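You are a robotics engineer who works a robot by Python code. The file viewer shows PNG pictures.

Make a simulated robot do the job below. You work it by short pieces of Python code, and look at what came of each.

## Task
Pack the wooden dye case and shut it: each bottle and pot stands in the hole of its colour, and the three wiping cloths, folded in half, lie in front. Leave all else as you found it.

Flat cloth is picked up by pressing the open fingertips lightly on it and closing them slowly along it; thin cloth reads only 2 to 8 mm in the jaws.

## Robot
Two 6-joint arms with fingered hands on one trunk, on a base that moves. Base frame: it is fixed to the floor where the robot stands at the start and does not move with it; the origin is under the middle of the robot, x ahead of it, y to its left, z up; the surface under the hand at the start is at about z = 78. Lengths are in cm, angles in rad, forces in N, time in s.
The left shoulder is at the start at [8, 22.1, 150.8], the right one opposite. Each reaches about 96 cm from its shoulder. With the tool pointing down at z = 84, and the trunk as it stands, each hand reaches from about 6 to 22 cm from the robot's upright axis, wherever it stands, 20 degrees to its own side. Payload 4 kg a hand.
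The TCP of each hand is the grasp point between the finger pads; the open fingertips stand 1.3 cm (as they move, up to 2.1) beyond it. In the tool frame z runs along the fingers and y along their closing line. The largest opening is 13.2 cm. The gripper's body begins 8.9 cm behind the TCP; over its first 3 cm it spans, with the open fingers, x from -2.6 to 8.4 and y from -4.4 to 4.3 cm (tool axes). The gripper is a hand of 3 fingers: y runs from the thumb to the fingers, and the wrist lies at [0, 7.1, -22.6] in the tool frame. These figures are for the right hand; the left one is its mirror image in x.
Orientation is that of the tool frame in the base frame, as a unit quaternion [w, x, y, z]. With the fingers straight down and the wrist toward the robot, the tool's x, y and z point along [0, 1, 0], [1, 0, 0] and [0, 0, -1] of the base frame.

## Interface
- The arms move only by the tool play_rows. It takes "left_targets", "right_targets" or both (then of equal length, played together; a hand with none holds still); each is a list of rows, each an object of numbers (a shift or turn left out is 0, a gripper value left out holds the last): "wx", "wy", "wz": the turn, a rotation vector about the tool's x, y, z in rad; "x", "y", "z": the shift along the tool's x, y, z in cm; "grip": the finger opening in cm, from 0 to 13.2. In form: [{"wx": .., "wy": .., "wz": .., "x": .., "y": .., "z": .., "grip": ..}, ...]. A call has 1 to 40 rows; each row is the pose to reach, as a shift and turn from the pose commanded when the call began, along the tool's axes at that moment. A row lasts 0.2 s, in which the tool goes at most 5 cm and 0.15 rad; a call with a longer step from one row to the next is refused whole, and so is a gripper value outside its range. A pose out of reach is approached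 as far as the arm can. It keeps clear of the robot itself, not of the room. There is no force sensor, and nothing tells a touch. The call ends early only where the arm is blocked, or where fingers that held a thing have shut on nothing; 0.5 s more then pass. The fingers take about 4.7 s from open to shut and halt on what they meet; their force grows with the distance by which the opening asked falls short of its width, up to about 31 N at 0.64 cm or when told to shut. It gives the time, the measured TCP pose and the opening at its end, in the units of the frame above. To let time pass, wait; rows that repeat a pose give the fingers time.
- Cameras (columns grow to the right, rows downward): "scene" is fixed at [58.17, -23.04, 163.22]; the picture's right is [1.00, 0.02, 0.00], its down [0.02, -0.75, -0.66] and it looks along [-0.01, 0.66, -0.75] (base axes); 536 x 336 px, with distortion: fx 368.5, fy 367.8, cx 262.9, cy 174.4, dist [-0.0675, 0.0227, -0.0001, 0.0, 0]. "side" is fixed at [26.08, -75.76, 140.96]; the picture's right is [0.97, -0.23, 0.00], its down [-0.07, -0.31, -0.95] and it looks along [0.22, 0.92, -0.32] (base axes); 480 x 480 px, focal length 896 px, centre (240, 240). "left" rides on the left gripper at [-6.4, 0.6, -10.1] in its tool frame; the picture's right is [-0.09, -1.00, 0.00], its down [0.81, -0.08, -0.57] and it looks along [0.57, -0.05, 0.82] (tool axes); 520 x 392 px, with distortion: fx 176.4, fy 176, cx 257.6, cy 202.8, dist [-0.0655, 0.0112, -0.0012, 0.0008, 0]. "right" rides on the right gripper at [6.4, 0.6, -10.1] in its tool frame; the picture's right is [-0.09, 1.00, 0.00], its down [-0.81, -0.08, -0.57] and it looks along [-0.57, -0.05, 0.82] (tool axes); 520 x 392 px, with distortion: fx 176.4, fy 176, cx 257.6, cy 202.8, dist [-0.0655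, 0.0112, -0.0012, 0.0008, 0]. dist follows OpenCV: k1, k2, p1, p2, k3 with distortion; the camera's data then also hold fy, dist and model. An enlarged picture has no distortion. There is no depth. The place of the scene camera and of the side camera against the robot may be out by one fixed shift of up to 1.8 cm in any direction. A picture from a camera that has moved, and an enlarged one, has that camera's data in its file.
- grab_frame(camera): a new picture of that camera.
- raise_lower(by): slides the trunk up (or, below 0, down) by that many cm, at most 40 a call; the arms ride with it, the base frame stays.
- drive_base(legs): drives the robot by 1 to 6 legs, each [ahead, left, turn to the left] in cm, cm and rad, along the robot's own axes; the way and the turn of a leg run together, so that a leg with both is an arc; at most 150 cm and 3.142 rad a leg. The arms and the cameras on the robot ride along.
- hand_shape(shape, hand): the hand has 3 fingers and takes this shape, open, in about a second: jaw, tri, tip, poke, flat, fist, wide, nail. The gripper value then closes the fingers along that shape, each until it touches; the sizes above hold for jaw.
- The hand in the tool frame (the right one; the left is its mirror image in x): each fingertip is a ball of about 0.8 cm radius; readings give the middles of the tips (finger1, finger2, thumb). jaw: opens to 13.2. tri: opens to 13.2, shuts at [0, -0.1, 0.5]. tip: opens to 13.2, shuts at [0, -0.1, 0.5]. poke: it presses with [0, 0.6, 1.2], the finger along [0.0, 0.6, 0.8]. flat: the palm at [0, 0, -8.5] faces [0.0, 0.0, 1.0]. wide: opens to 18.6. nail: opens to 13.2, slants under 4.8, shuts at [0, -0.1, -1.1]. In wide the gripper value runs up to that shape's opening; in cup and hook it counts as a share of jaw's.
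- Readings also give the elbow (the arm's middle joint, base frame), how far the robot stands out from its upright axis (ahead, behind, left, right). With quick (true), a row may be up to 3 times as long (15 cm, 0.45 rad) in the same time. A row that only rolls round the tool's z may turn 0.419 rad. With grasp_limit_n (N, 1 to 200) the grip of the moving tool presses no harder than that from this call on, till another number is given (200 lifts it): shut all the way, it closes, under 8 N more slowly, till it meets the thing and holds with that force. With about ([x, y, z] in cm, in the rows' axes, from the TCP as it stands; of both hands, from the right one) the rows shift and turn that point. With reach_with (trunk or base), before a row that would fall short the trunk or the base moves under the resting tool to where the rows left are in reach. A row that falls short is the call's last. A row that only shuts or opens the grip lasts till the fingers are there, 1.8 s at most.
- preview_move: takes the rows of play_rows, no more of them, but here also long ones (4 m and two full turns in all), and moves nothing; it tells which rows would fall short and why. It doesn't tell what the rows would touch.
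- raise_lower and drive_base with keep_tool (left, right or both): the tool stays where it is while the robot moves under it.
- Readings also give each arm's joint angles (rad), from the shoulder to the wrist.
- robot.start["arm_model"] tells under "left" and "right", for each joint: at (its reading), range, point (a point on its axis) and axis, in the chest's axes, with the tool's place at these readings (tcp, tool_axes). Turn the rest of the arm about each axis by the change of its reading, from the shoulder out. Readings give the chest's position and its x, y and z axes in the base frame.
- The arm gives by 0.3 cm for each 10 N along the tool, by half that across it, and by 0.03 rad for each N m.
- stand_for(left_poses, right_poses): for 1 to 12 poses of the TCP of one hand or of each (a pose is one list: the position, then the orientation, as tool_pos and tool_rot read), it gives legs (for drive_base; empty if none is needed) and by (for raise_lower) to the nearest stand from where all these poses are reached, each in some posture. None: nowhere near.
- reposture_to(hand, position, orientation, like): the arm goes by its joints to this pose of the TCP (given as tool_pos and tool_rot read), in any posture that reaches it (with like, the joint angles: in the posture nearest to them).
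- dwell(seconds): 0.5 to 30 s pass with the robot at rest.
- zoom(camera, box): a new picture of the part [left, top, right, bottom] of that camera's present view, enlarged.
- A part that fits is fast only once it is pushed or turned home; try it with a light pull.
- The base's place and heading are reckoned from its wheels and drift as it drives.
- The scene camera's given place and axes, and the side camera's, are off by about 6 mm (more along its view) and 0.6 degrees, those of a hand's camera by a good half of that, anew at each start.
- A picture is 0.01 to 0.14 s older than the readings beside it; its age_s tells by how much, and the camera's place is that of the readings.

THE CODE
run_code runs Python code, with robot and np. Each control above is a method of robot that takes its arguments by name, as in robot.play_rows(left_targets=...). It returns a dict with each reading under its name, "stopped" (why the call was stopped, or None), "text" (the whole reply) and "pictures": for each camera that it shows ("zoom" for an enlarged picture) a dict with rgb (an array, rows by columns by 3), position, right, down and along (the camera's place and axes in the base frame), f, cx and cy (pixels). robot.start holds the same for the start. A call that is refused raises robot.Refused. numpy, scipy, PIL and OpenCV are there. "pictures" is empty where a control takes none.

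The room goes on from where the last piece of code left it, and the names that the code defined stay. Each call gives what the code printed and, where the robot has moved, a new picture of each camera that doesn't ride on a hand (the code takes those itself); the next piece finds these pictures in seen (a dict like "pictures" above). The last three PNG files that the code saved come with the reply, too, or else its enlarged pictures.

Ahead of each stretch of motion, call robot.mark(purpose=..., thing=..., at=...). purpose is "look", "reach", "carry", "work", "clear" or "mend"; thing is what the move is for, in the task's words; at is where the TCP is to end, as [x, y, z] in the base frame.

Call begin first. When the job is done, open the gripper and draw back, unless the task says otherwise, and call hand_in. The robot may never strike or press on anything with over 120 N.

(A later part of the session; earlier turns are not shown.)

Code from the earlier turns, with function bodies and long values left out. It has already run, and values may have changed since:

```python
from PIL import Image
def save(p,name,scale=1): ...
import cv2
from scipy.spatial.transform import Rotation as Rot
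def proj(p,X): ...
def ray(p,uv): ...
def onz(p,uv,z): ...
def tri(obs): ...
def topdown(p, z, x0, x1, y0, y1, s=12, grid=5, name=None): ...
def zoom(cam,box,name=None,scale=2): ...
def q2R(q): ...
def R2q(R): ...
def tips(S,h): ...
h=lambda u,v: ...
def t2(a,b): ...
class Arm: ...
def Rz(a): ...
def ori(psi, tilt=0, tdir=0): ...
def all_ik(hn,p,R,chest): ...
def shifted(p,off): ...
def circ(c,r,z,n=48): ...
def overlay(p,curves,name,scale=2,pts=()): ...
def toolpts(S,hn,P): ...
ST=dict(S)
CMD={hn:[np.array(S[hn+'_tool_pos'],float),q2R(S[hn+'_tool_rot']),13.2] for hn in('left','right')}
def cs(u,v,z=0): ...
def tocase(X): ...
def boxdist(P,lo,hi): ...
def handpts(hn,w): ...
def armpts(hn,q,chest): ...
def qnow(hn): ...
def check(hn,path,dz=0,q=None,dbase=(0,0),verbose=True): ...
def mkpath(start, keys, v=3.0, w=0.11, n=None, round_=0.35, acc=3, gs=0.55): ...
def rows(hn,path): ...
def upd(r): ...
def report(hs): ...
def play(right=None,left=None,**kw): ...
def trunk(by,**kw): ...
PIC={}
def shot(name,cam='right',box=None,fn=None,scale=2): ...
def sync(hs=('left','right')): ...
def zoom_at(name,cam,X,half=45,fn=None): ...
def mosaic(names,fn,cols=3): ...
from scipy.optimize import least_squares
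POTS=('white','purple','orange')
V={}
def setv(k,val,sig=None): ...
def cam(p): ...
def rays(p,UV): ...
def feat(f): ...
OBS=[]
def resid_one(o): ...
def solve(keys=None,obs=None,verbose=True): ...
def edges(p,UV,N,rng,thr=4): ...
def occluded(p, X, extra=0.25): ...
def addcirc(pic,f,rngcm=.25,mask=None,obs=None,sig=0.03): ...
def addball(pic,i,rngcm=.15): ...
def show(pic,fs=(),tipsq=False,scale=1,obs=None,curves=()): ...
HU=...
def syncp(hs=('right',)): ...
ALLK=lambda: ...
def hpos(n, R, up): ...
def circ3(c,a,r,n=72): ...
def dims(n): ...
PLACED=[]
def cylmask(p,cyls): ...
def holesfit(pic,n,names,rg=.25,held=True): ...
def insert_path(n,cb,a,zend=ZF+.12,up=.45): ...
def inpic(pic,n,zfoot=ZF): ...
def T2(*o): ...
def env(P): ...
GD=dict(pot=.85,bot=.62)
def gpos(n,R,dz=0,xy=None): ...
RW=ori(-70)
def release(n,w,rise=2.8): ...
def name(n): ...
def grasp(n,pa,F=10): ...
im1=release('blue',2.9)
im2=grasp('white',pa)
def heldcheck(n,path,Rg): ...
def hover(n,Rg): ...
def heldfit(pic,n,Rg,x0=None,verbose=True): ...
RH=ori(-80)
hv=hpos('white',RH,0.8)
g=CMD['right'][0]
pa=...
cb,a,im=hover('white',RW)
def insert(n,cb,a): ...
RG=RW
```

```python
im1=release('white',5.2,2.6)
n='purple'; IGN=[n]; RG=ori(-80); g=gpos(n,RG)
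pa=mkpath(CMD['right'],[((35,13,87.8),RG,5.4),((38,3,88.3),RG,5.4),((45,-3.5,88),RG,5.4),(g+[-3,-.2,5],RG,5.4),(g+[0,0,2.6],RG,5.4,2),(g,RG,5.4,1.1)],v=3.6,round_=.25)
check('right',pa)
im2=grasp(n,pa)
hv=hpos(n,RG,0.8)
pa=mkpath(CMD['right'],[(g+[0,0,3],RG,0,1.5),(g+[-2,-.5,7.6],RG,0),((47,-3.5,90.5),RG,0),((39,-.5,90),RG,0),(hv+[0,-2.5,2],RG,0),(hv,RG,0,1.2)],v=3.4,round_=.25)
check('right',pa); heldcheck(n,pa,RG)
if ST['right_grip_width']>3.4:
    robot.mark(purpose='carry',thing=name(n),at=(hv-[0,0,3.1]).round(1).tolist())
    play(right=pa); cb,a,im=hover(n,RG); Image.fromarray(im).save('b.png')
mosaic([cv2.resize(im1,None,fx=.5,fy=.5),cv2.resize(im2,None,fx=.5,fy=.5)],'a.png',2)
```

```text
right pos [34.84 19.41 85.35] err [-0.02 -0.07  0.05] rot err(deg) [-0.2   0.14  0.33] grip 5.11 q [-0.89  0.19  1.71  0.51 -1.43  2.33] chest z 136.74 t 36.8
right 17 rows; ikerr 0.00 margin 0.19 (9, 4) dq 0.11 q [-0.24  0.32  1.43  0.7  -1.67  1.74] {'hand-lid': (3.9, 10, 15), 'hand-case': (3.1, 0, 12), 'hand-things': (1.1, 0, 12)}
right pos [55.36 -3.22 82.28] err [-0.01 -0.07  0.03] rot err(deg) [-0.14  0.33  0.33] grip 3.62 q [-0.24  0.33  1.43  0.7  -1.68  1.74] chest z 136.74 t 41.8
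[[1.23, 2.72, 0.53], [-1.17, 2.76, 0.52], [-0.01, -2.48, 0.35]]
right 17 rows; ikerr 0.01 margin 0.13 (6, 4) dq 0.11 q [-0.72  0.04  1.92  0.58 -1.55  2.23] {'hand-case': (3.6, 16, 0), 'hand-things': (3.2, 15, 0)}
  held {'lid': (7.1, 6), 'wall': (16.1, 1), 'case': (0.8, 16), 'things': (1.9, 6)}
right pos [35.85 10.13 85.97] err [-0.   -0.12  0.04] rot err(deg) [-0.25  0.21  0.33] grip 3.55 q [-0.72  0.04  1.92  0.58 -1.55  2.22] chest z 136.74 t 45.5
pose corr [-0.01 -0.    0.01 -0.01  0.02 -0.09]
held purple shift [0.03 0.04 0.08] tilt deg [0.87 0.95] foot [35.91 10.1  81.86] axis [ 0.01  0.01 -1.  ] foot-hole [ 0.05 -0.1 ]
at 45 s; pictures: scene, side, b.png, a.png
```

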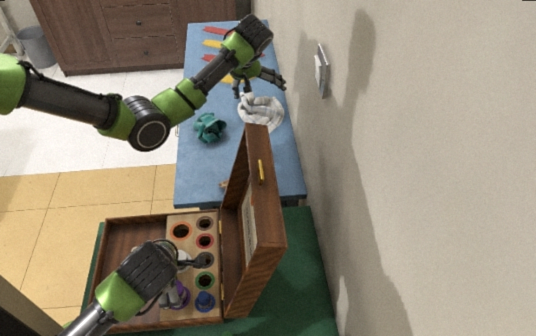

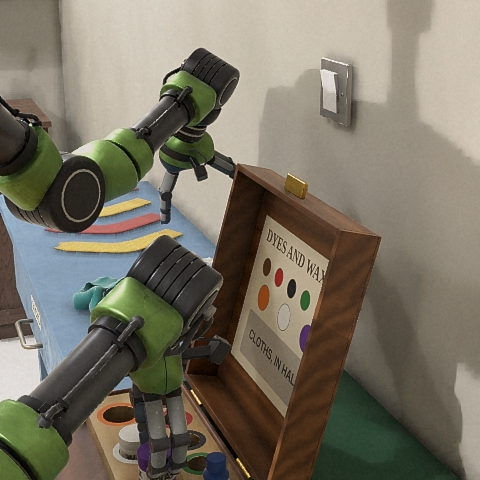

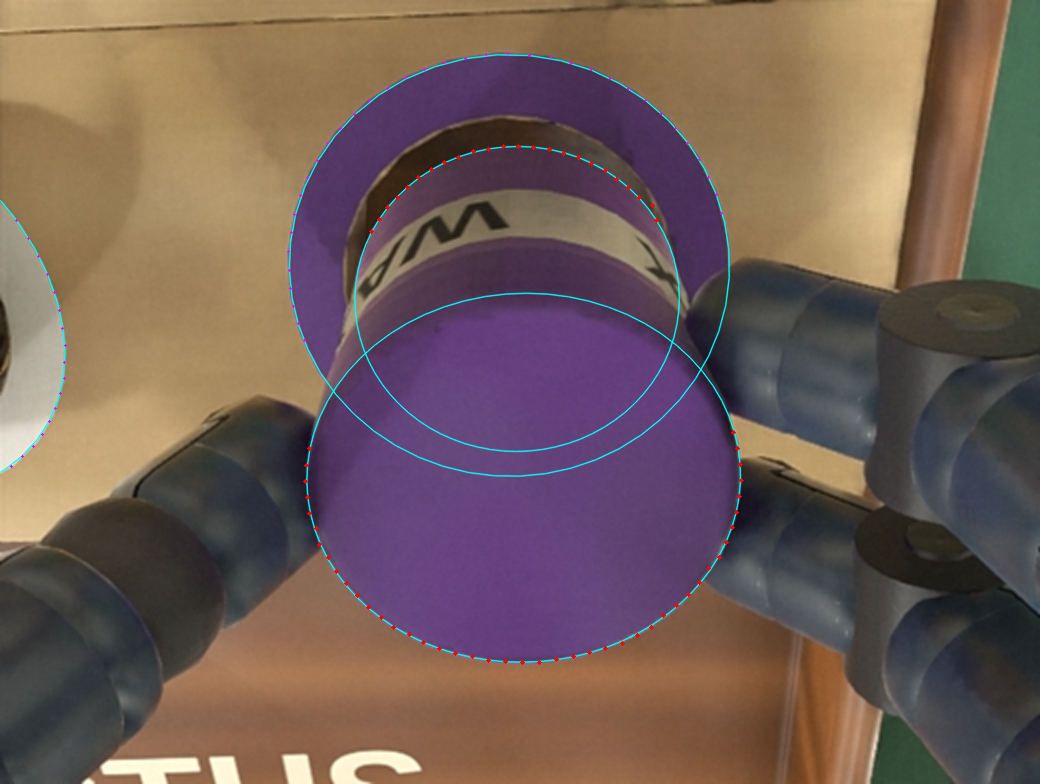

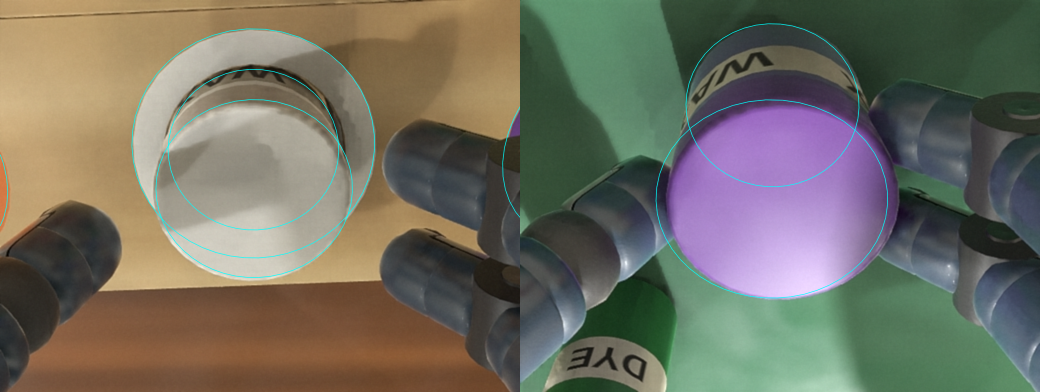

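```python
def insert(n,cb,a):
    pa=insert_path(n,cb,a,zend=78.7)
    play(right=pa)
    zoom_at('i_'+n,'right',np.r_[V['h_'+n],82],70)
    # seated: the top's outline lies where a seated thing's would
    p=cam('i_'+n); rt,rb,H=dims(n); X=circ(V['h_'+n],rt,78.7+H,72)[:-1]; uv,d=proj(p,X); tg=np.roll(uv,-1,0)-np.roll(uv,1,0); N=np.c_[tg[:,1],-tg[:,0]]; N/=np.linalg.norm(N,axis=1)[:,None]
    m=((X[:,:2]-V['h_'+n])*(p['position'][:2]-X[:,:2])).sum(1)/rt/np.linalg.norm(p['position']-X,axis=1)<-.25
    E=edges(PIC['i_'+n],uv[m],N[m],.4*p['f']/d.mean(),thr=2.5); e=np.median([np.linalg.norm(onz(p,u,78.7+H)[:2]-V['h_'+n])-rt for u in E]) if len(E) else 9
    ez=ST['right_tool_pos'][2]-CMD['right'][0][2]; print('seat check',round(e,2),'z lag',round(ez,2))
    return abs(e)<.2 and ez<.25,inpic('i_'+n,n,78.7)
half=lambda im:cv2.resize(im,None,fx=.5,fy=.5,interpolation=cv2.INTER_AREA)
ok,im0=insert('purple',cb,a); ims=[half(im0)]
if ok:
    ims.append(half(release('purple',5.2,2.6)))
    n='orange'; IGN=[n]; RG=ori(-83); g=gpos(n,RG)
    pa=mkpath(CMD['right'],[((37,3,88),RG,5.4),((48,-7,88.5),RG,5.4),(g+[-3.5,1.8,5.5],RG,5.4),(g+[0,0,2.6],RG,5.4,2),(g,RG,5.4,1.1)],v=3.8,round_=.25)
    check('right',pa)
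    ims.append(half(grasp(n,pa)))
    shot('orange_wide')
    RH=ori(-78); hv=hpos(n,RH,0.8)
    pa=mkpath(CMD['right'],[(g+[0,0,3],RG,0,1.5),(g+[-2,.5,8],RG,0),((49,-7,90.8),RG,0),((38,2,90.5),RH,0),((34,20,89.5),RH,0),(hv+[0,-2,2],RH,0),(hv,RH,0,1.2)],v=3.8,round_=.25)
    check('right',pa); heldcheck(n,pa,RG)
    if ST['right_grip_width']>3.4:
        robot.mark(purpose='carry',thing=name(n),at=(hv-[0,0,3.1]).round(1).tolist())
        play(right=pa); cb,a,im=hover(n,RG); Image.fromarray(im).save('b.png')
mosaic(ims,'a.png',3)
```

```text
right pos [35.81 10.3  82.84] err [-0.03 -0.1   0.07] rot err(deg) [-0.11  0.3   0.33] grip 3.55 q [-0.72  0.03  1.83  0.58 -1.49  2.18] chest z 136.75 t 47.6
seat check -0.02 z lag 0.07
right pos [35.84 10.31 85.44] err [-0.   -0.09  0.07] rot err(deg) [-0.1   0.18  0.33] grip 5.14 q [-0.72  0.05  1.89  0.58 -1.55  2.22] chest z 136.74 t 49.9
right 18 rows; ikerr 0.01 margin 0.12 (9, 4) dq 0.12 q [ 0.04  0.54  1.09  0.7  -1.72  1.49] {'hand-wall': (2.3, 17, 21), 'hand-case': (2.9, 0, 6), 'hand-things': (1.2, 0, 12)}
right pos [ 64.4  -17.03  82.26] err [ 0.06 -0.06  0.01] rot err(deg) [-0.11 -0.01 -0.  ] grip 3.65 q [ 0.04  0.54  1.09  0.7  -1.72  1.49] chest z 136.74 t 55.0
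[[1.2, 2.59, 0.55], [-1.25, 2.55, 0.53], [-0.04, -2.76, 0.43]]
right 24 rows; ikerr 0.01 margin 0.08 (6, 4) dq 0.13 q [-1.02  0.37  1.46  0.48 -1.32  2.39] {'hand-wall': (2.3, 1, 21), 'hand-case': (3.6, 23, 0), 'hand-things': (3.9, 0, 15)}
  held {'lid': (7.6, 11), 'wall': (8.9, 1), 'case': (0.8, 23), 'things': (1.5, 18)}
right pos [33.61 28.55 85.96] err [-0.01 -0.02  0.03] rot err(deg) [-0.1  -0.13 -0.07] grip 3.62 q [-1.02  0.37  1.47  0.47 -1.32  2.39] chest z 136.74 t 60.2
pose corr [ 0.06  0.05  0.01  0.05 -0.07 -0.07]
held orange shift [-0.    0.01  0.01] tilt deg [ 1.11 -0.08] foot [33.69 28.62 81.91] axis [-0.    0.02 -1.  ] foot-hole [0.06 0.1 ]
at 60 s; pictures: scene, side, b.png, a.png
```

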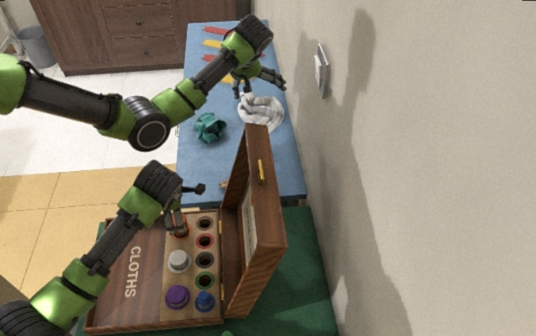

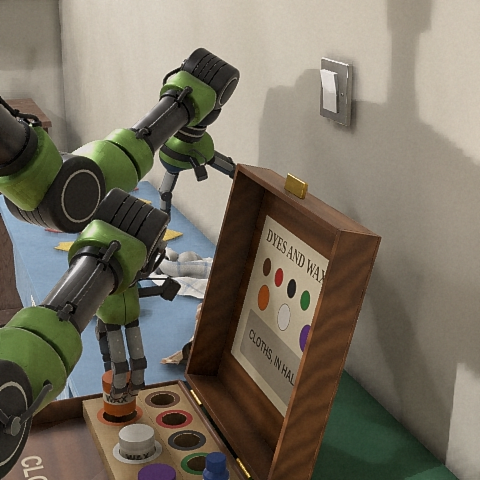

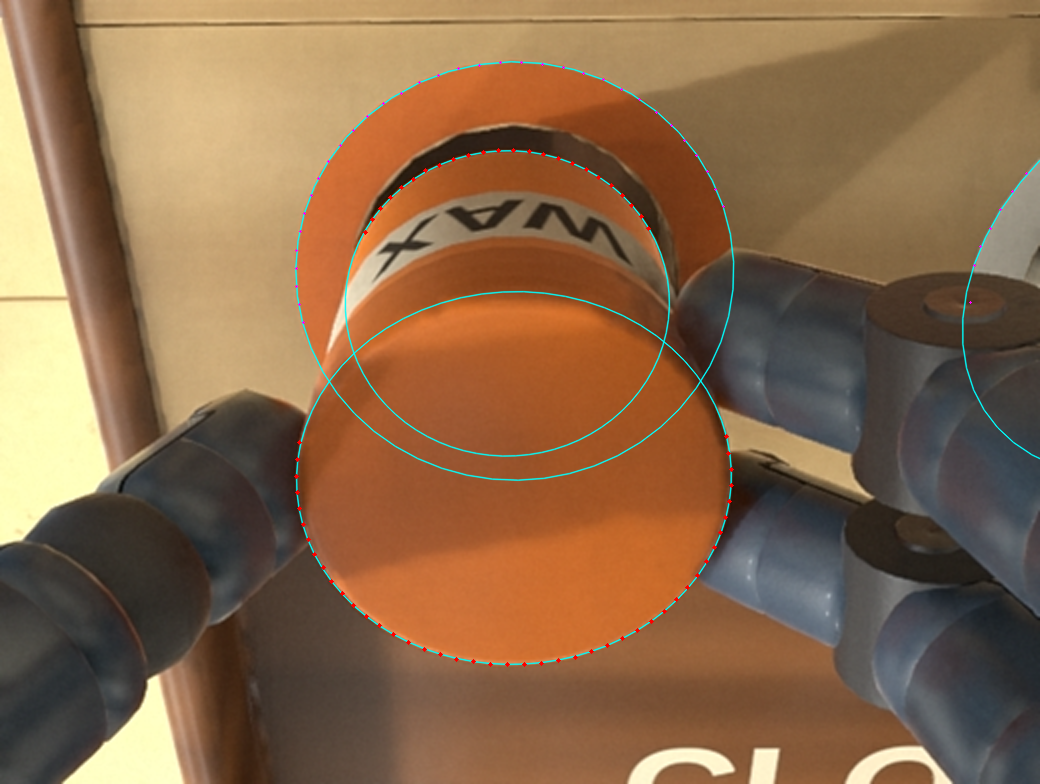

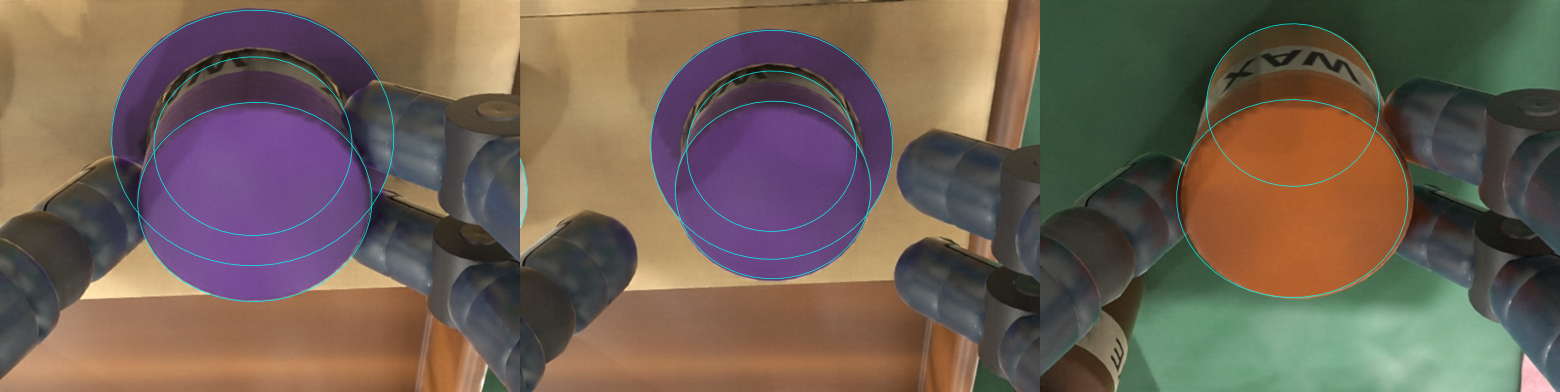

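```python
ok,im0=insert('orange',cb,a); ims=[half(im0)]
if ok:
    ims.append(half(release('orange',5.2,2.6)))
n='green'; IGN=[n]
for psi in(-83,-70,-62):
    RG=ori(psi); g=gpos(n,RG); print(psi)
    pa=mkpath(CMD['right'],[((33.7,20,87.8),ori(-78),5),((36,4,88.5),ori(-80),3.4),((41,-2.5,88.3),ori(-78),3.2),(g+[-1.5,-2,3.2],RG,3.2,2.5),(g+[0,0,2.0],RG,3.2,1.6),(g,RG,3.2,1.0)],v=3.8,round_=.25)
    check('right',pa)
mosaic(ims,'a.png',2)
```

```text
right pos [33.51 28.45 82.79] err [-0.04 -0.09  0.06] rot err(deg) [-0.25  0.1  -0.07] grip 3.62 q [-1.02  0.37  1.39  0.47 -1.26  2.35] chest z 136.74 t 62.3
seat check 0.16 z lag 0.06
right pos [33.56 28.5  85.33] err [ 0.01 -0.04  0.  ] rot err(deg) [-0.25  0.1  -0.07] grip 5.14 q [-1.02  0.38  1.45  0.46 -1.32  2.39] chest z 136.74 t 64.5
-83
right 18 rows; ikerr 0.01 margin 0.20 (10, 4) dq 0.12 q [-0.36  0.17  1.7   0.68 -1.66  1.95] {'hand-lid': (0.6, 17, 15), 'hand-case': (2.7, 17, 12), 'hand-things': (1.0, 0, 12)}
-70
right 18 rows; ikerr 0.01 margin 0.14 (11, 4) dq 0.12 q [-0.36  0.21  1.65  0.72 -1.79  1.77] {'hand-lid': (1.5, 17, 14), 'hand-case': (2.7, 17, 12), 'hand-things': (1.0, 0, 12)}
-62
right 19 rows; ikerr 0.01 margin 0.06 (13, 4) dq 0.11 q [-0.36  0.24  1.61  0.73 -1.87  1.66] {'hand-lid': (1.4, 16, 21), 'hand-case': (2.7, 18, 12), 'hand-things': (1.1, 0, 12)}
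at 65 s; pictures: scene, side, a.png
```

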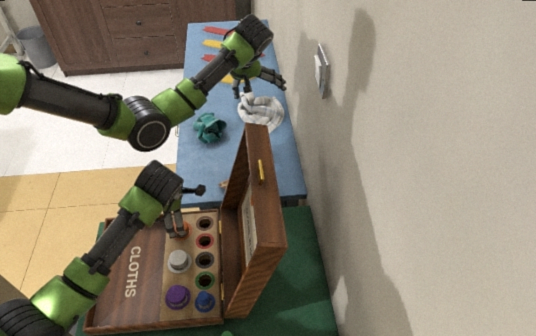

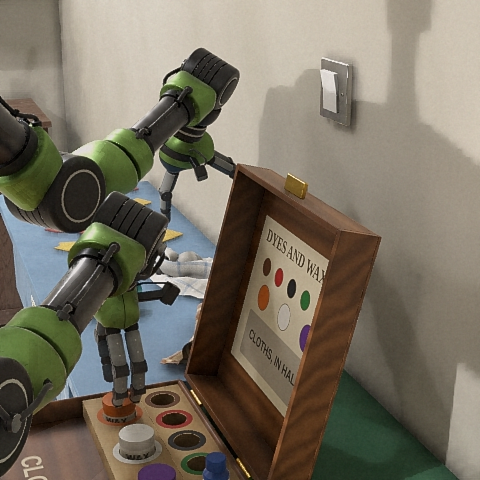

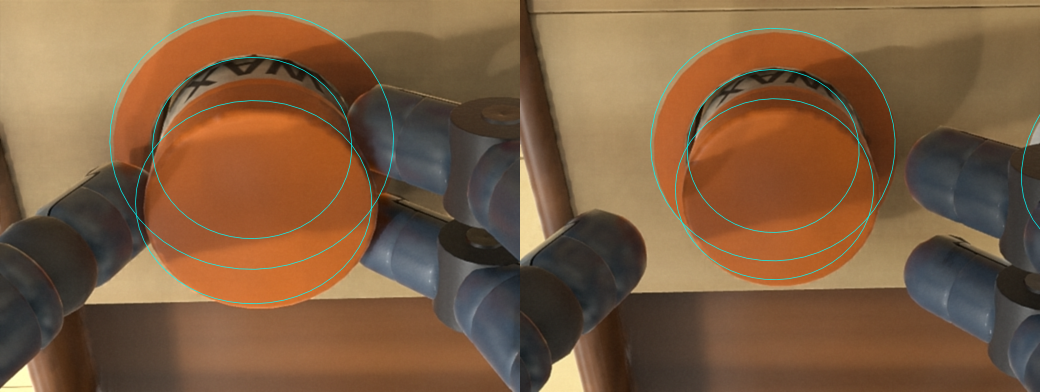

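```python
n='green'; IGN=[n]; RG=ori(-67); g=gpos(n,RG)
pa=mkpath(CMD['right'],[((33.7,20,87.8),ori(-78),5),((36,4,88.5),ori(-80),3.4),((41,-2.5,88.3),ori(-76),3.2),(g+[-1.5,-2,3.2],RG,3.2,2.5),(g+[0,0,2.0],RG,3.2,1.6),(g,RG,3.2,1.0)],v=3.8,round_=.25)
check('right',pa)
ims=[half(grasp(n,pa))]
RH=ori(-80); hv=hpos(n,RH,0.8)
pa=mkpath(CMD['right'],[(g+[0,-.2,2.5],RG,0,1.4),((45,-1.5,90.5),ori(-75),0),((39.5,1.5,92.5),RH,0),((38.5,10,92.8),RH,0),(hv+[-.6,-.3,3.4],RH,0,2.5),(hv,RH,0,1.2)],v=3.2,round_=.25)
check('right',pa); heldcheck(n,pa,RG)
if ST['right_grip_width']>1.2:
    robot.mark(purpose='carry',thing=name(n),at=(hv-[0,0,3.1]).round(1).tolist())
    play(right=pa); cb,a,im=hover(n,RG); Image.fromarray(im).save('b.png')
mosaic(ims,'a.png',1)
```

```text
right 18 rows; ikerr 0.01 margin 0.11 (12, 4) dq 0.12 q [-0.36  0.22  1.64  0.72 -1.82  1.73] {'hand-lid': (1.7, 17, 14), 'hand-case': (2.7, 17, 12), 'hand-things': (1.0, 0, 12)}
right pos [48.38  0.71 84.32] err [ 0.04 -0.05 -0.01] rot err(deg) [-0.14  0.09  0.18] grip 1.44 q [-0.36  0.22  1.64  0.72 -1.81  1.72] chest z 136.74 t 70.0
[[1.13, 1.53, 0.48], [-1.17, 1.32, 0.56], [0.04, -1.56, 0.4]]
right 17 rows; ikerr 0.01 margin 0.12 (4, 4) dq 0.11 q [-0.71  0.24  1.72  0.59 -1.56  2.22] {'hand-lid': (1.9, 0, 15), 'hand-case': (4.1, 0, 12), 'hand-things': (3.6, 16, 6)}
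  held {'lid': (3.1, 16), 'wall': (23.2, 1), 'case': (0.8, 16), 'things': (1.5, 10)}
right pos [41.69 14.74 88.  ] err [ 0.02 -0.02 -0.02] rot err(deg) [-0.11 -0.01  0.33] grip 1.42 q [-0.71  0.24  1.72  0.59 -1.56  2.21] chest z 136.74 t 73.9
pose corr [ 0.01 -0.02  0.01 -0.05  0.   -0.23]
held green shift [ 0.    0.07 -0.02] tilt deg [2.1 0.1] foot [41.69 14.78 81.9 ] axis [-0.01  0.03 -1.  ] foot-hole [0.01 0.13]
at 74 s; pictures: scene, side, b.png, a.png
```

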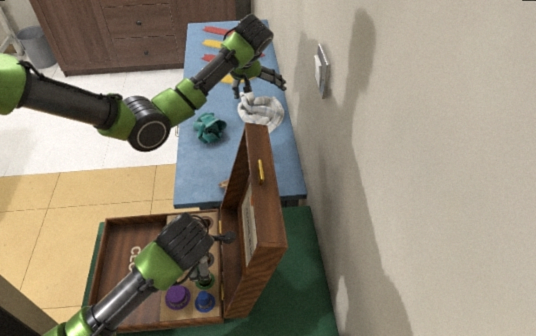

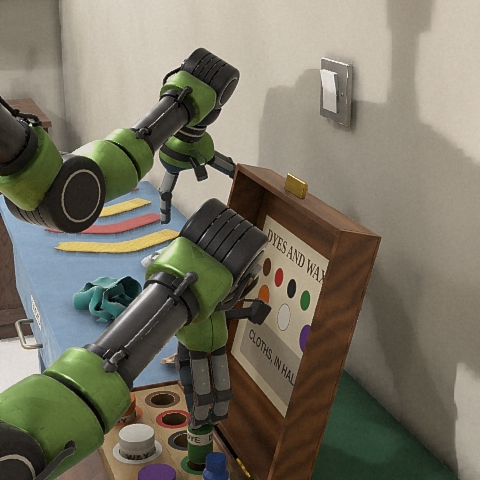

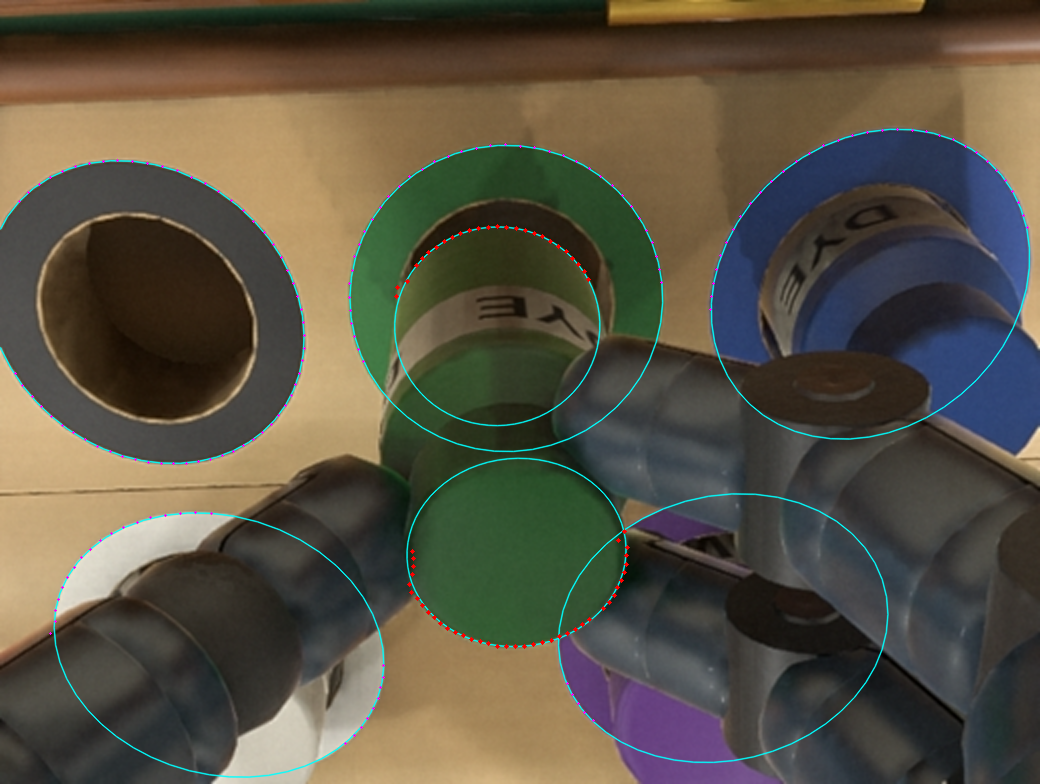

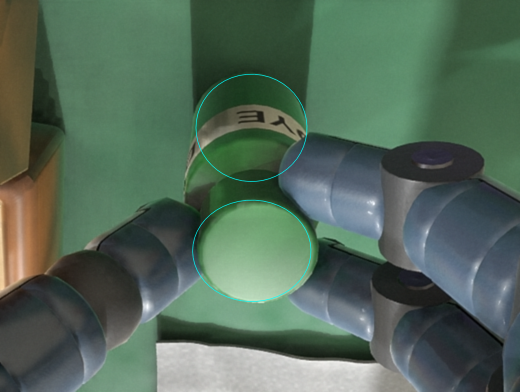

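```python
ok,im0=insert('green',cb,a); ims=[half(im0)]
if ok:
    ims.append(half(release('green',2.6,2.8)))
    n='black'; IGN=[n]; RG=ori(-85); g=gpos(n,RG)
    pa=mkpath(CMD['right'],[((40,9,89),ori(-80),3),((40.5,0,89),RG,3.2),(g+[-2,2,4],RG,3.2),(g+[0,0,2.0],RG,3.2,1.8),(g,RG,3.2,1.0)],v=3.8,round_=.25)
    check('right',pa)
    ims.append(half(grasp(n,pa))); shot('black_wide')
    RH=ori(-80); hv=hpos(n,RH,0.8)
    pa=mkpath(CMD['right'],[(g+[0,0,2.2],RG,0,1.4),((46,-6,91),RG,0),((39.5,1.5,92.8),ori(-83),0),((38,14,93),RH,0),(hv+[-.6,-.3,3.4],RH,0,2.5),(hv,RH,0,1.2)],v=3.6,round_=.25)
    check('right',pa); heldcheck(n,pa,RG)
    if ST['right_grip_width']>1.2:
        robot.mark(purpose='carry',thing=name(n),at=(hv-[0,0,3.1]).round(1).tolist())
        play(right=pa); cb,a,im=hover(n,RG); Image.fromarray(im).save('b.png')
mosaic(ims,'a.png',3)
```

```text
right pos [41.65 14.78 84.87] err [ 0.02 -0.05  0.05] rot err(deg) [0.18 0.35 0.32] grip 1.37 q [-0.72  0.23  1.64  0.56 -1.5   2.18] chest z 136.75 t 76.3
seat check 0.03 z lag 0.05
right pos [41.62 14.73 87.66] err [-0.01 -0.1   0.04] rot err(deg) [0.31 0.24 0.32] grip 2.59 q [-0.72  0.25  1.71  0.56 -1.57  2.22] chest z 136.74 t 78.4
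right 15 rows; ikerr 0.00 margin 0.14 (9, 4) dq 0.09 q [-0.07  0.17  1.7   0.72 -1.81  1.76] {'hand-lid': (2.9, 3, 21), 'hand-things': (1.4, 0, 12)}
right pos [ 51.59 -11.86  84.35] err [ 0.04 -0.09  0.02] rot err(deg) [-0.12  0.22  0.16] grip 1.49 q [-0.07  0.18  1.7   0.72 -1.81  1.75] chest z 136.74 t 83.1
[[1.22, 1.58, 0.45], [-1.16, 1.43, 0.46], [0.02, -1.54, 0.25]]
right 19 rows; ikerr 0.01 margin 0.13 (4, 4) dq 0.09 q [-0.8   0.32  1.6   0.55 -1.48  2.28] {'hand-lid': (4.4, 18, 21), 'hand-things': (3.6, 18, 6)}
  held {'lid': (3.1, 18), 'wall': (21.5, 1), 'case': (0.8, 18), 'things': (1.2, 12)}
right pos [41.03 20.16 88.04] err [ 0.03 -0.08  0.02] rot err(deg) [-0.02  0.23 -0.02] grip 1.49 q [-0.8   0.32  1.6   0.55 -1.48  2.27] chest z 136.74 t 87.2
pose corr [ 0.02 -0.01 -0.   -0.04 -0.04 -0.17]
held black shift [0.01 0.07 0.01] tilt deg [ 1.54 -0.83] foot [40.96 20.15 81.89] axis [-0.02  0.02 -1.  ] foot-hole [-0.06  0.02]
at 87 s; pictures: scene, side, b.png, a.png
```

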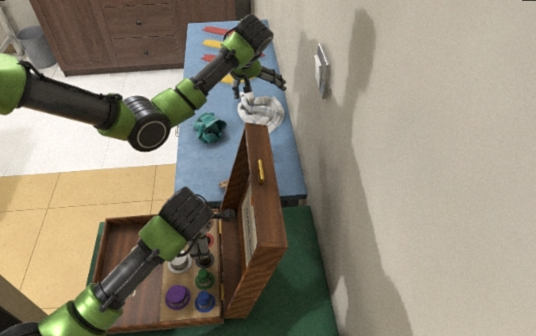

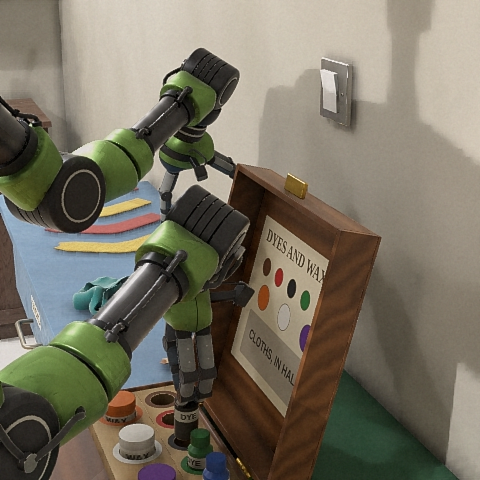

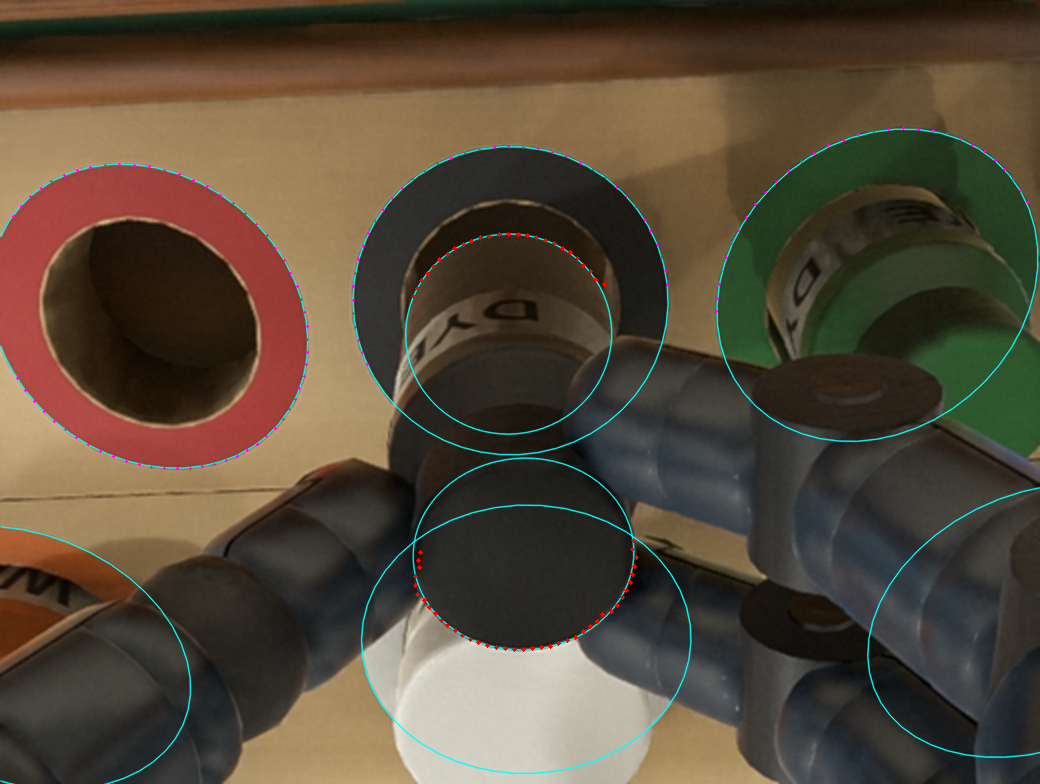

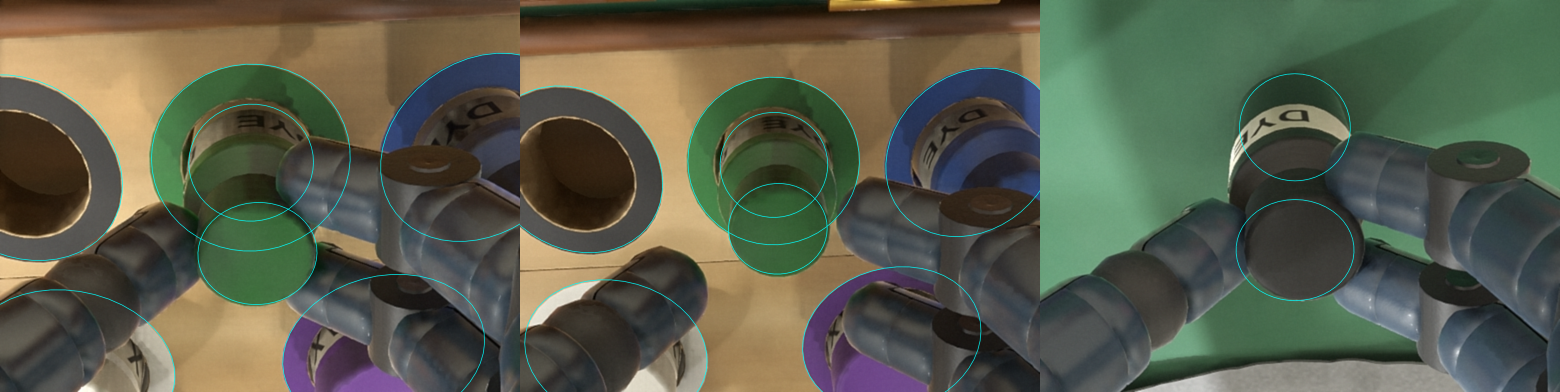

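```python
ok,im0=insert('black',cb,a); ims=[half(im0)]
if ok:
    ims.append(half(release('black',2.6,2.8)))
    n='brown'; IGN=[n]; RG=ori(-85); g=gpos(n,RG)
    pa=mkpath(CMD['right'],[((40,14,89),ori(-80),3),((40.5,0.5,89),RG,3.2),(g+[-3,1.8,4],RG,3.2),(g+[0,0,2.0],RG,3.2,1.8),(g,RG,3.2,1.0)],v=3.8,round_=.25)
    check('right',pa)
    ims.append(half(grasp(n,pa))); shot('brown_wide'); zoom_at('red_near','right',np.r_[V['red'],81],70)
    RH=ori(-88); hv=hpos(n,RH,0.8)
    pa=mkpath(CMD['right'],[(g+[0,0,2.2],RG,0,1.4),((50,-6,91),RG,0),((39.5,1.5,92.8),RG,0),((37.5,23,93),RH,0),(hv+[-.4,-.5,3.4],RH,0,2.5),(hv,RH,0,1.2)],v=3.8,round_=.25)
    check('right',pa); heldcheck(n,pa,RG)
    if ST['right_grip_width']>1.2:
        robot.mark(purpose='carry',thing=name(n),at=(hv-[0,0,3.1]).round(1).tolist())
        play(right=pa); cb,a,im=hover(n,RG); Image.fromarray(im).save('b.png')
mosaic(ims,'a.png',3)
```

```text
right pos [40.97 20.28 84.87] err [ 0.04 -0.08  0.05] rot err(deg) [ 0.16  0.02 -0.13] grip 1.49 q [-0.82  0.31  1.54  0.52 -1.41  2.24] chest z 136.74 t 89.3
seat check 0.02 z lag 0.05
right pos [40.94 20.29 87.64] err [ 0.01 -0.07  0.02] rot err(deg) [ 0.06 -0.11 -0.13] grip 2.59 q [-0.82  0.32  1.6   0.51 -1.47  2.28] chest z 136.74 t 91.2
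right 18 rows; ikerr 0.00 margin 0.18 (11, 4) dq 0.09 q [-0.07  0.37  1.42  0.71 -1.75  1.7 ] {'hand-lid': (3.0, 4, 21), 'hand-things': (1.4, 0, 12)}
right pos [ 58.92 -11.3   84.32] err [ 0.05 -0.06 -0.01] rot err(deg) [-0.24  0.22 -0.07] grip 1.54 q [-0.07  0.37  1.42  0.71 -1.75  1.7 ] chest z 136.74 t 96.4
[[1.19, 1.6, 0.51], [-1.19, 1.46, 0.57], [-0.01, -1.41, 0.31]]
right 23 rows; ikerr 0.01 margin 0.14 (5, 4) dq 0.13 q [-0.97  0.52  1.3   0.42 -1.25  2.49] {'hand-lid': (3.1, 22, 21), 'hand-things': (4.4, 22, 6)}
  held {'lid': (3.1, 22), 'wall': (14.2, 1), 'case': (0.8, 22), 'things': (1.8, 12)}
right pos [39.7  31.13 87.98] err [ 0.01 -0.07 -0.04] rot err(deg) [0.11 0.12 0.29] grip 1.56 q [-0.96  0.51  1.31  0.42 -1.25  2.48] chest z 136.74 t 101.4
pose corr [ 0.08  0.03  0.01  0.02 -0.07 -0.11]
held brown shift [ 0.01  0.07 -0.05] tilt deg [2.24 0.36] foot [39.82 31.27 81.9 ] axis [ 0.    0.04 -1.  ] foot-hole [0.12 0.19]
at 101 s; pictures: scene, side, b.png, a.png
```

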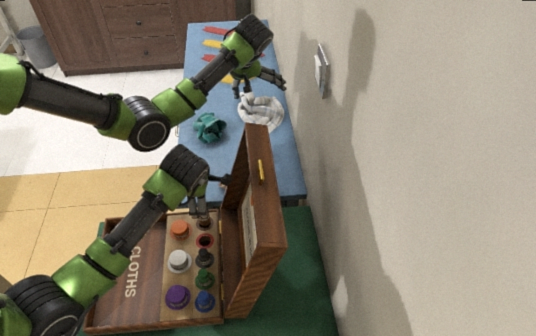

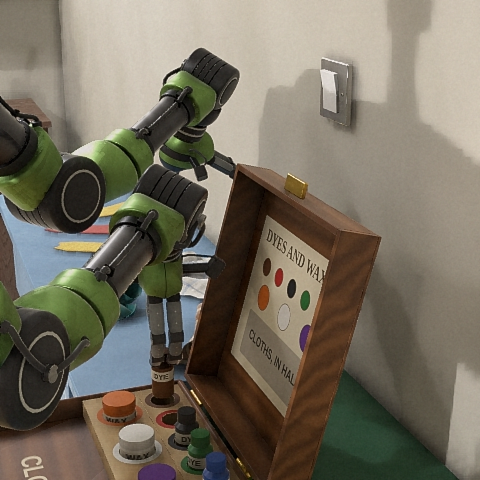

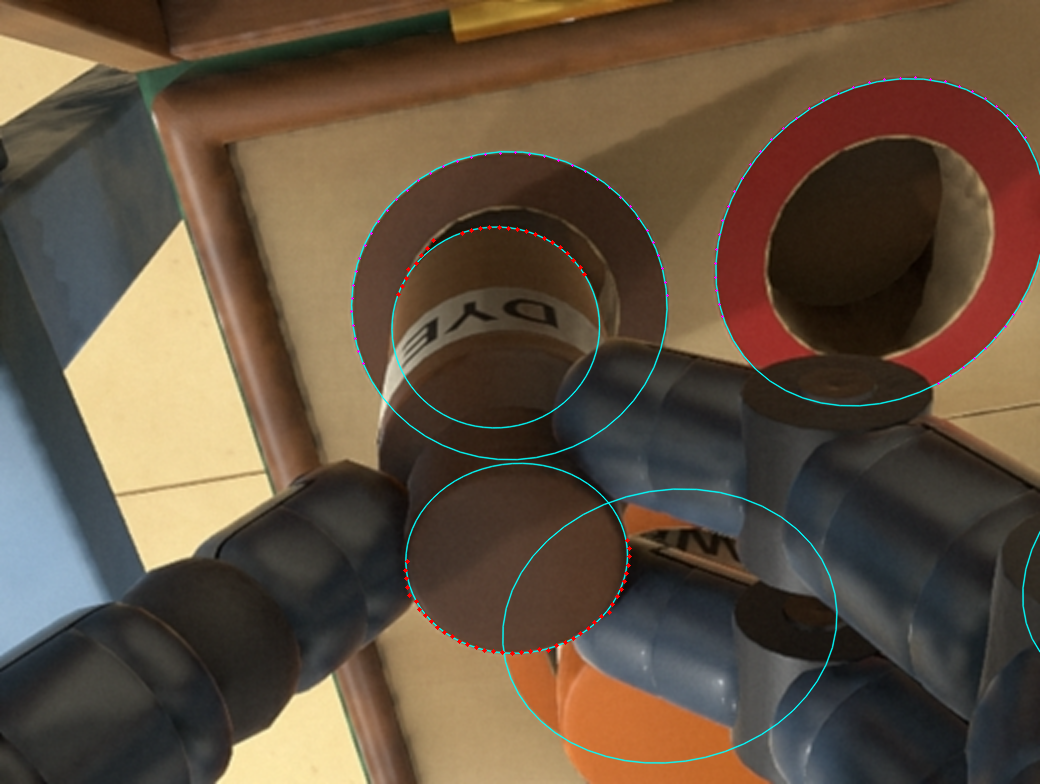

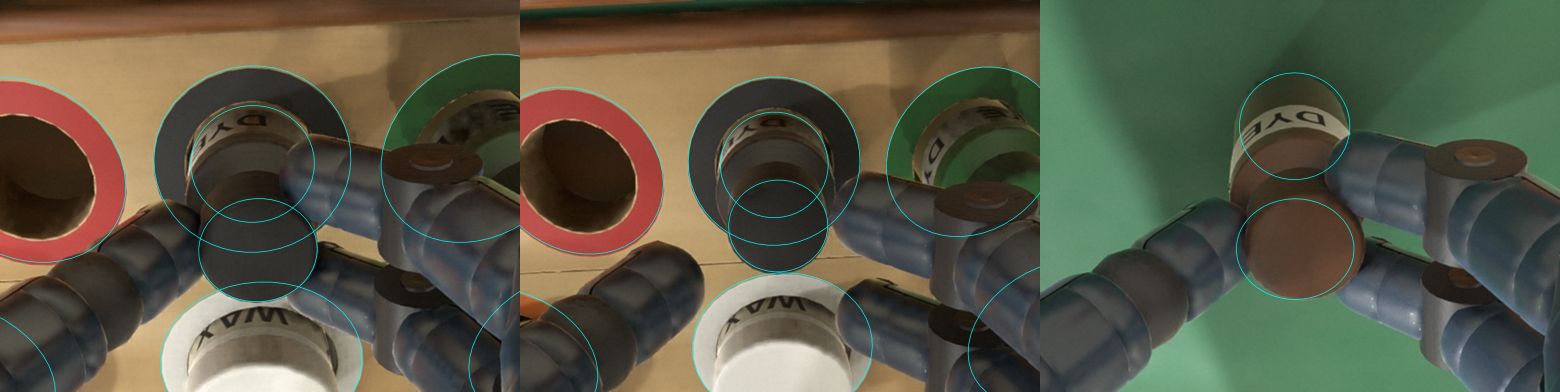

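```python
ok,im0=insert('brown',cb,a); ims=[half(im0)]
if ok: ims.append(half(release('brown',2.8,2.8)))
ims.append(show('red_near',[('top','red'),('bot','red')]))
mosaic(ims,'a.png',3)
topdown(cam('orange_wide'),78.08,55,82,-40,10,s=20,grid=2,name='b.png')
topdown(cam('s0'),78.2,12,82,-58,8,s=14,grid=5,name='c.png')
```

```text
right pos [39.62 31.2  84.83] err [ 0.03 -0.07  0.01] rot err(deg) [-0.15 -0.05 -0.05] grip 1.56 q [-0.98  0.53  1.19  0.4  -1.2   2.47] chest z 136.75 t 103.5
seat check 0.08 z lag 0.01
right pos [39.62 31.21 87.59] err [ 0.03 -0.06 -0.03] rot err(deg) [-0.03 -0.04 -0.05] grip 2.93 q [-0.98  0.54  1.26  0.39 -1.26  2.5 ] chest z 136.74 t 105.4
at 105 s; pictures: scene, side, a.png, b.png, c.png
```

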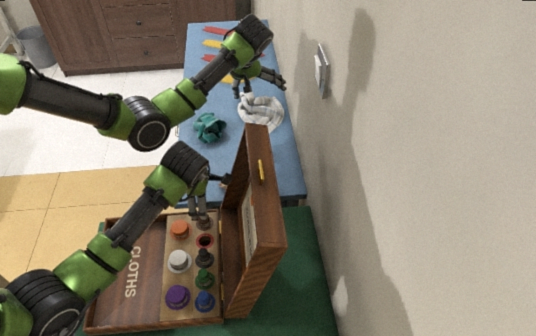

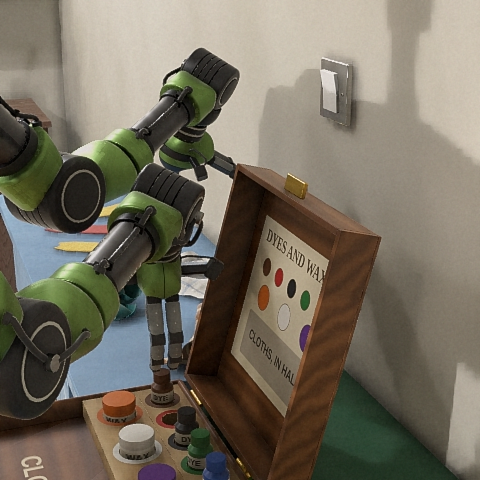

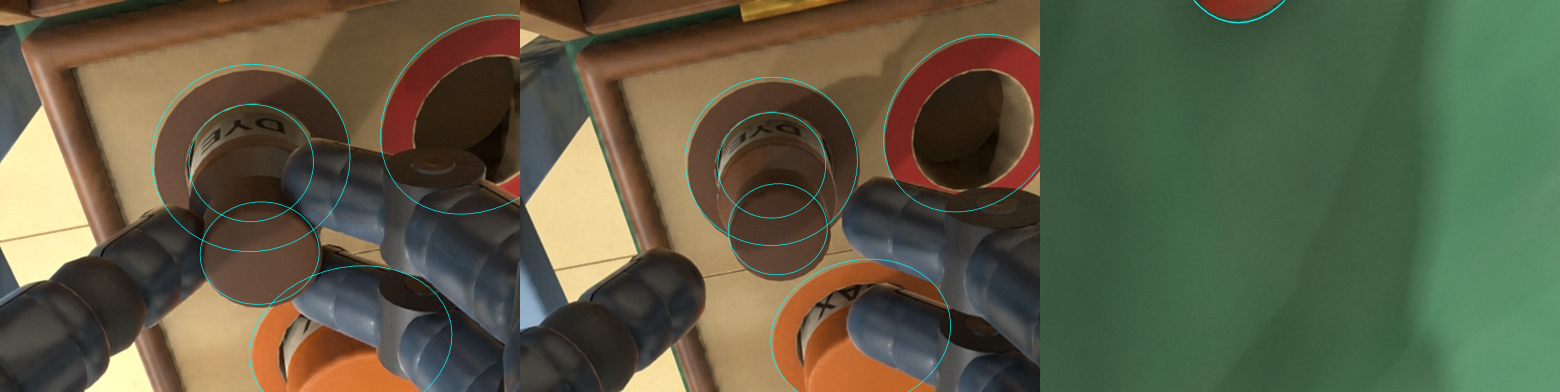

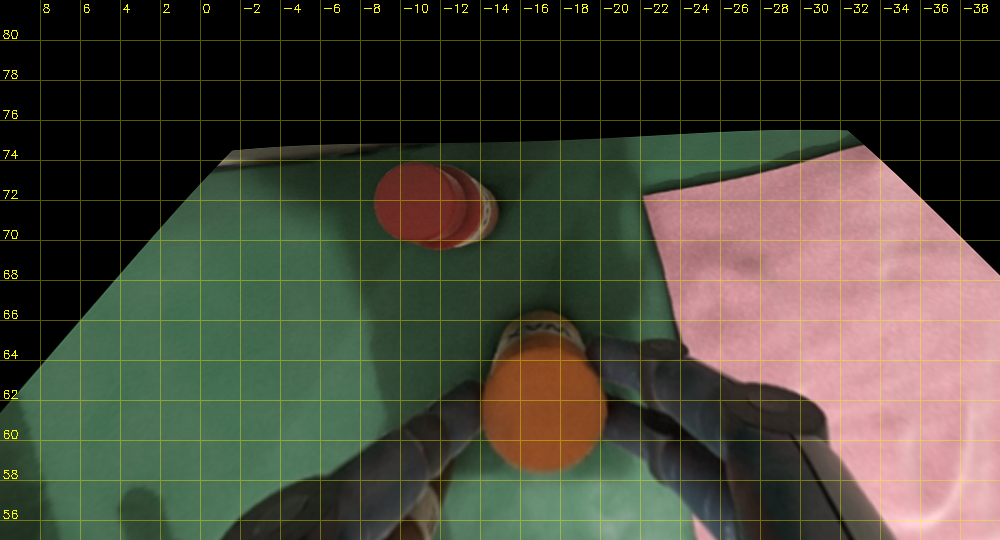

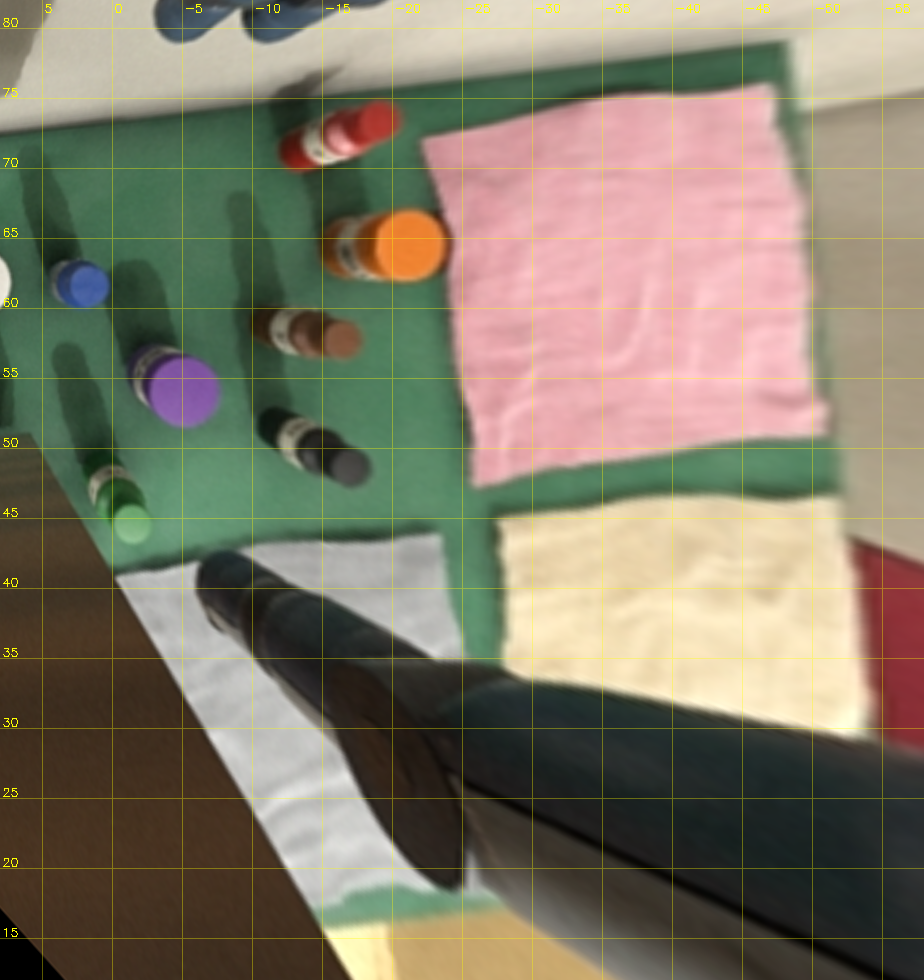

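```python
n='red'; IGN=[n]
for psi in(100,110,120,130):
  for tl in(8,12):
    R=ori(psi,tl,7); g=gpos(n,R); print(psi,tl,end=' ')
    check('right',[(g+[0,0,2.2],R,2.9),(g,R,2.9)],q=np.array([-.25,.83,.78,-.69,-1.6,-1.5]))
R=ori(112,11,7)
for d in(45,60,75):
    RH=Rz(d)@R; hv=hpos(n,RH,.8); print(d,end=' ')
    check('right',[(hv+[0,0,3.5],RH,1.5),(hv,RH,1.5),(hv-[0,0,3.1],RH,2.6)],q=np.array([-1.1,.6,1.23,-.62,-1.5,-2.07]))
```

```text
100 8 right 2 rows; ikerr 0.00 margin 0.43 (0, 4) dq 0.07 q [-0.25  0.67  0.92 -0.71 -1.53 -1.44] {'hand-wall': (0.4, 0, 23), 'arm-wall': (2.9, 0, 18)}
100 12 right 2 rows; ikerr 0.00 margin 0.45 (0, 4) dq 0.07 q [-0.25  0.61  1.02 -0.73 -1.51 -1.42] {'hand-wall': (1.3, 0, 23), 'arm-wall': (4.5, 0, 18)}
110 8 right 2 rows; ikerr 0.00 margin 0.52 (0, 4) dq 0.07 q [-0.25  0.62  1.   -0.72 -1.44 -1.6 ] {'hand-wall': (0.6, 0, 23), 'arm-wall': (4.1, 0, 18)}
110 12 right 2 rows; ikerr 0.00 margin 0.55 (0, 4) dq 0.06 q [-0.25  0.57  1.08 -0.73 -1.41 -1.57] {'hand-wall': (1.5, 1, 23)}
120 8 right 2 rows; ikerr 0.00 margin 0.61 (0, 4) dq 0.06 q [-0.24  0.58  1.07 -0.7  -1.35 -1.75] {'hand-wall': (0.9, 1, 23)}
120 12 right 2 rows; ikerr 0.00 margin 0.65 (0, 4) dq 0.06 q [-0.25  0.53  1.14 -0.72 -1.31 -1.72] {'hand-wall': (1.7, 0, 12)}
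130 8 right 2 rows; ikerr 0.00 margin 0.71 (0, 4) dq 0.06 q [-0.23  0.54  1.13 -0.67 -1.25 -1.91] {'hand-wall': (0.9, 1, 15)}
130 12 right 2 rows; ikerr 0.01 margin 0.75 (0, 4) dq 0.06 q [-0.24  0.49  1.19 -0.69 -1.21 -1.88] {'hand-wall': (1.3, 1, 15)}
45 right 3 rows; ikerr 0.00 margin 0.33 (0, 4) dq 0.07 q [-1.11  0.39  1.39 -0.73 -1.55 -1.63] {'hand-lid': (2.7, 2, 12), 'hand-case': (2.2, 2, 0), 'hand-things': (1.5, 2, 6)}
60 right 3 rows; ikerr 0.00 margin 0.48 (0, 4) dq 0.07 q [-1.08  0.34  1.46 -0.64 -1.39 -1.87] {'hand-lid': (2.5, 2, 12), 'hand-case': (2.2, 2, 0), 'hand-things': (2.0, 2, 6)}
75 right 3 rows; ikerr 0.00 margin 0.61 (0, 4) dq 0.08 q [-1.04  0.3   1.52 -0.5  -1.24 -2.13] {'hand-lid': (2.4, 2, 12), 'hand-case': (2.2, 2, 0), 'hand-things': (2.2, 2, 6)}
at 105 s; pictures: none, as the robot has not moved
```

```python
GD['bot']=.7
RG=ori(112,12,18); g=gpos('red',RG)
c=CMD['right'][0]
keys=[(c+[-1,-4,2.3],ori(-88),2.9),((38.5,8,91),ori(-80,4,30),2.9),((42,-5,93),ori(-55,18,25),2.9),((51,-12,95),ori(-10,34,15),2.9),((58,-13.5,94.5),ori(35,34,12),2.9),((64,-13.7,91.5),ori(80,22,15),2.9),(g+[-2.2,-.3,4.2],ori(108,13,18),2.9),(g+[-.15,0,2.0],RG,2.9,1.6),(g,RG,2.9,1.0)]
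pa=mkpath(CMD['right'],keys,v=3.8,w=.135,round_=.3)
q=check('right',pa); print(len(pa))
print(robot.preview_move(right_targets=rows('right',pa[:40]))['text'][:400])
```

```text
right 39 rows; ikerr 0.01 margin -0.31 (19, 4) dq 0.19 q [-0.23  0.56  1.1  -0.69 -1.39 -1.61] {'hand-lid': (3.2, 0, 21), 'hand-wall': (1.5, 38, 23), 'hand-things': (1.6, 0, 12)}
39
right hand would fall short: row 13, 14, 15, 16, 17, 18, 19, 20, 21, 22, 23, 24, 25, 26, 27, 28, 29, 30, 31, 32, 33, 34, 35, 36, 37, 38, 39 (row 13: joint 5 at its end (1 is at the shoulder); short by 2.2 cm and 0.14 rad; another posture of the arm reaches the last pose; with reach_with the robot looks for a place from which the rows are in reach)
right fingertips at the last pose, as now bent (ba
at 105 s; pictures: scene, side
```

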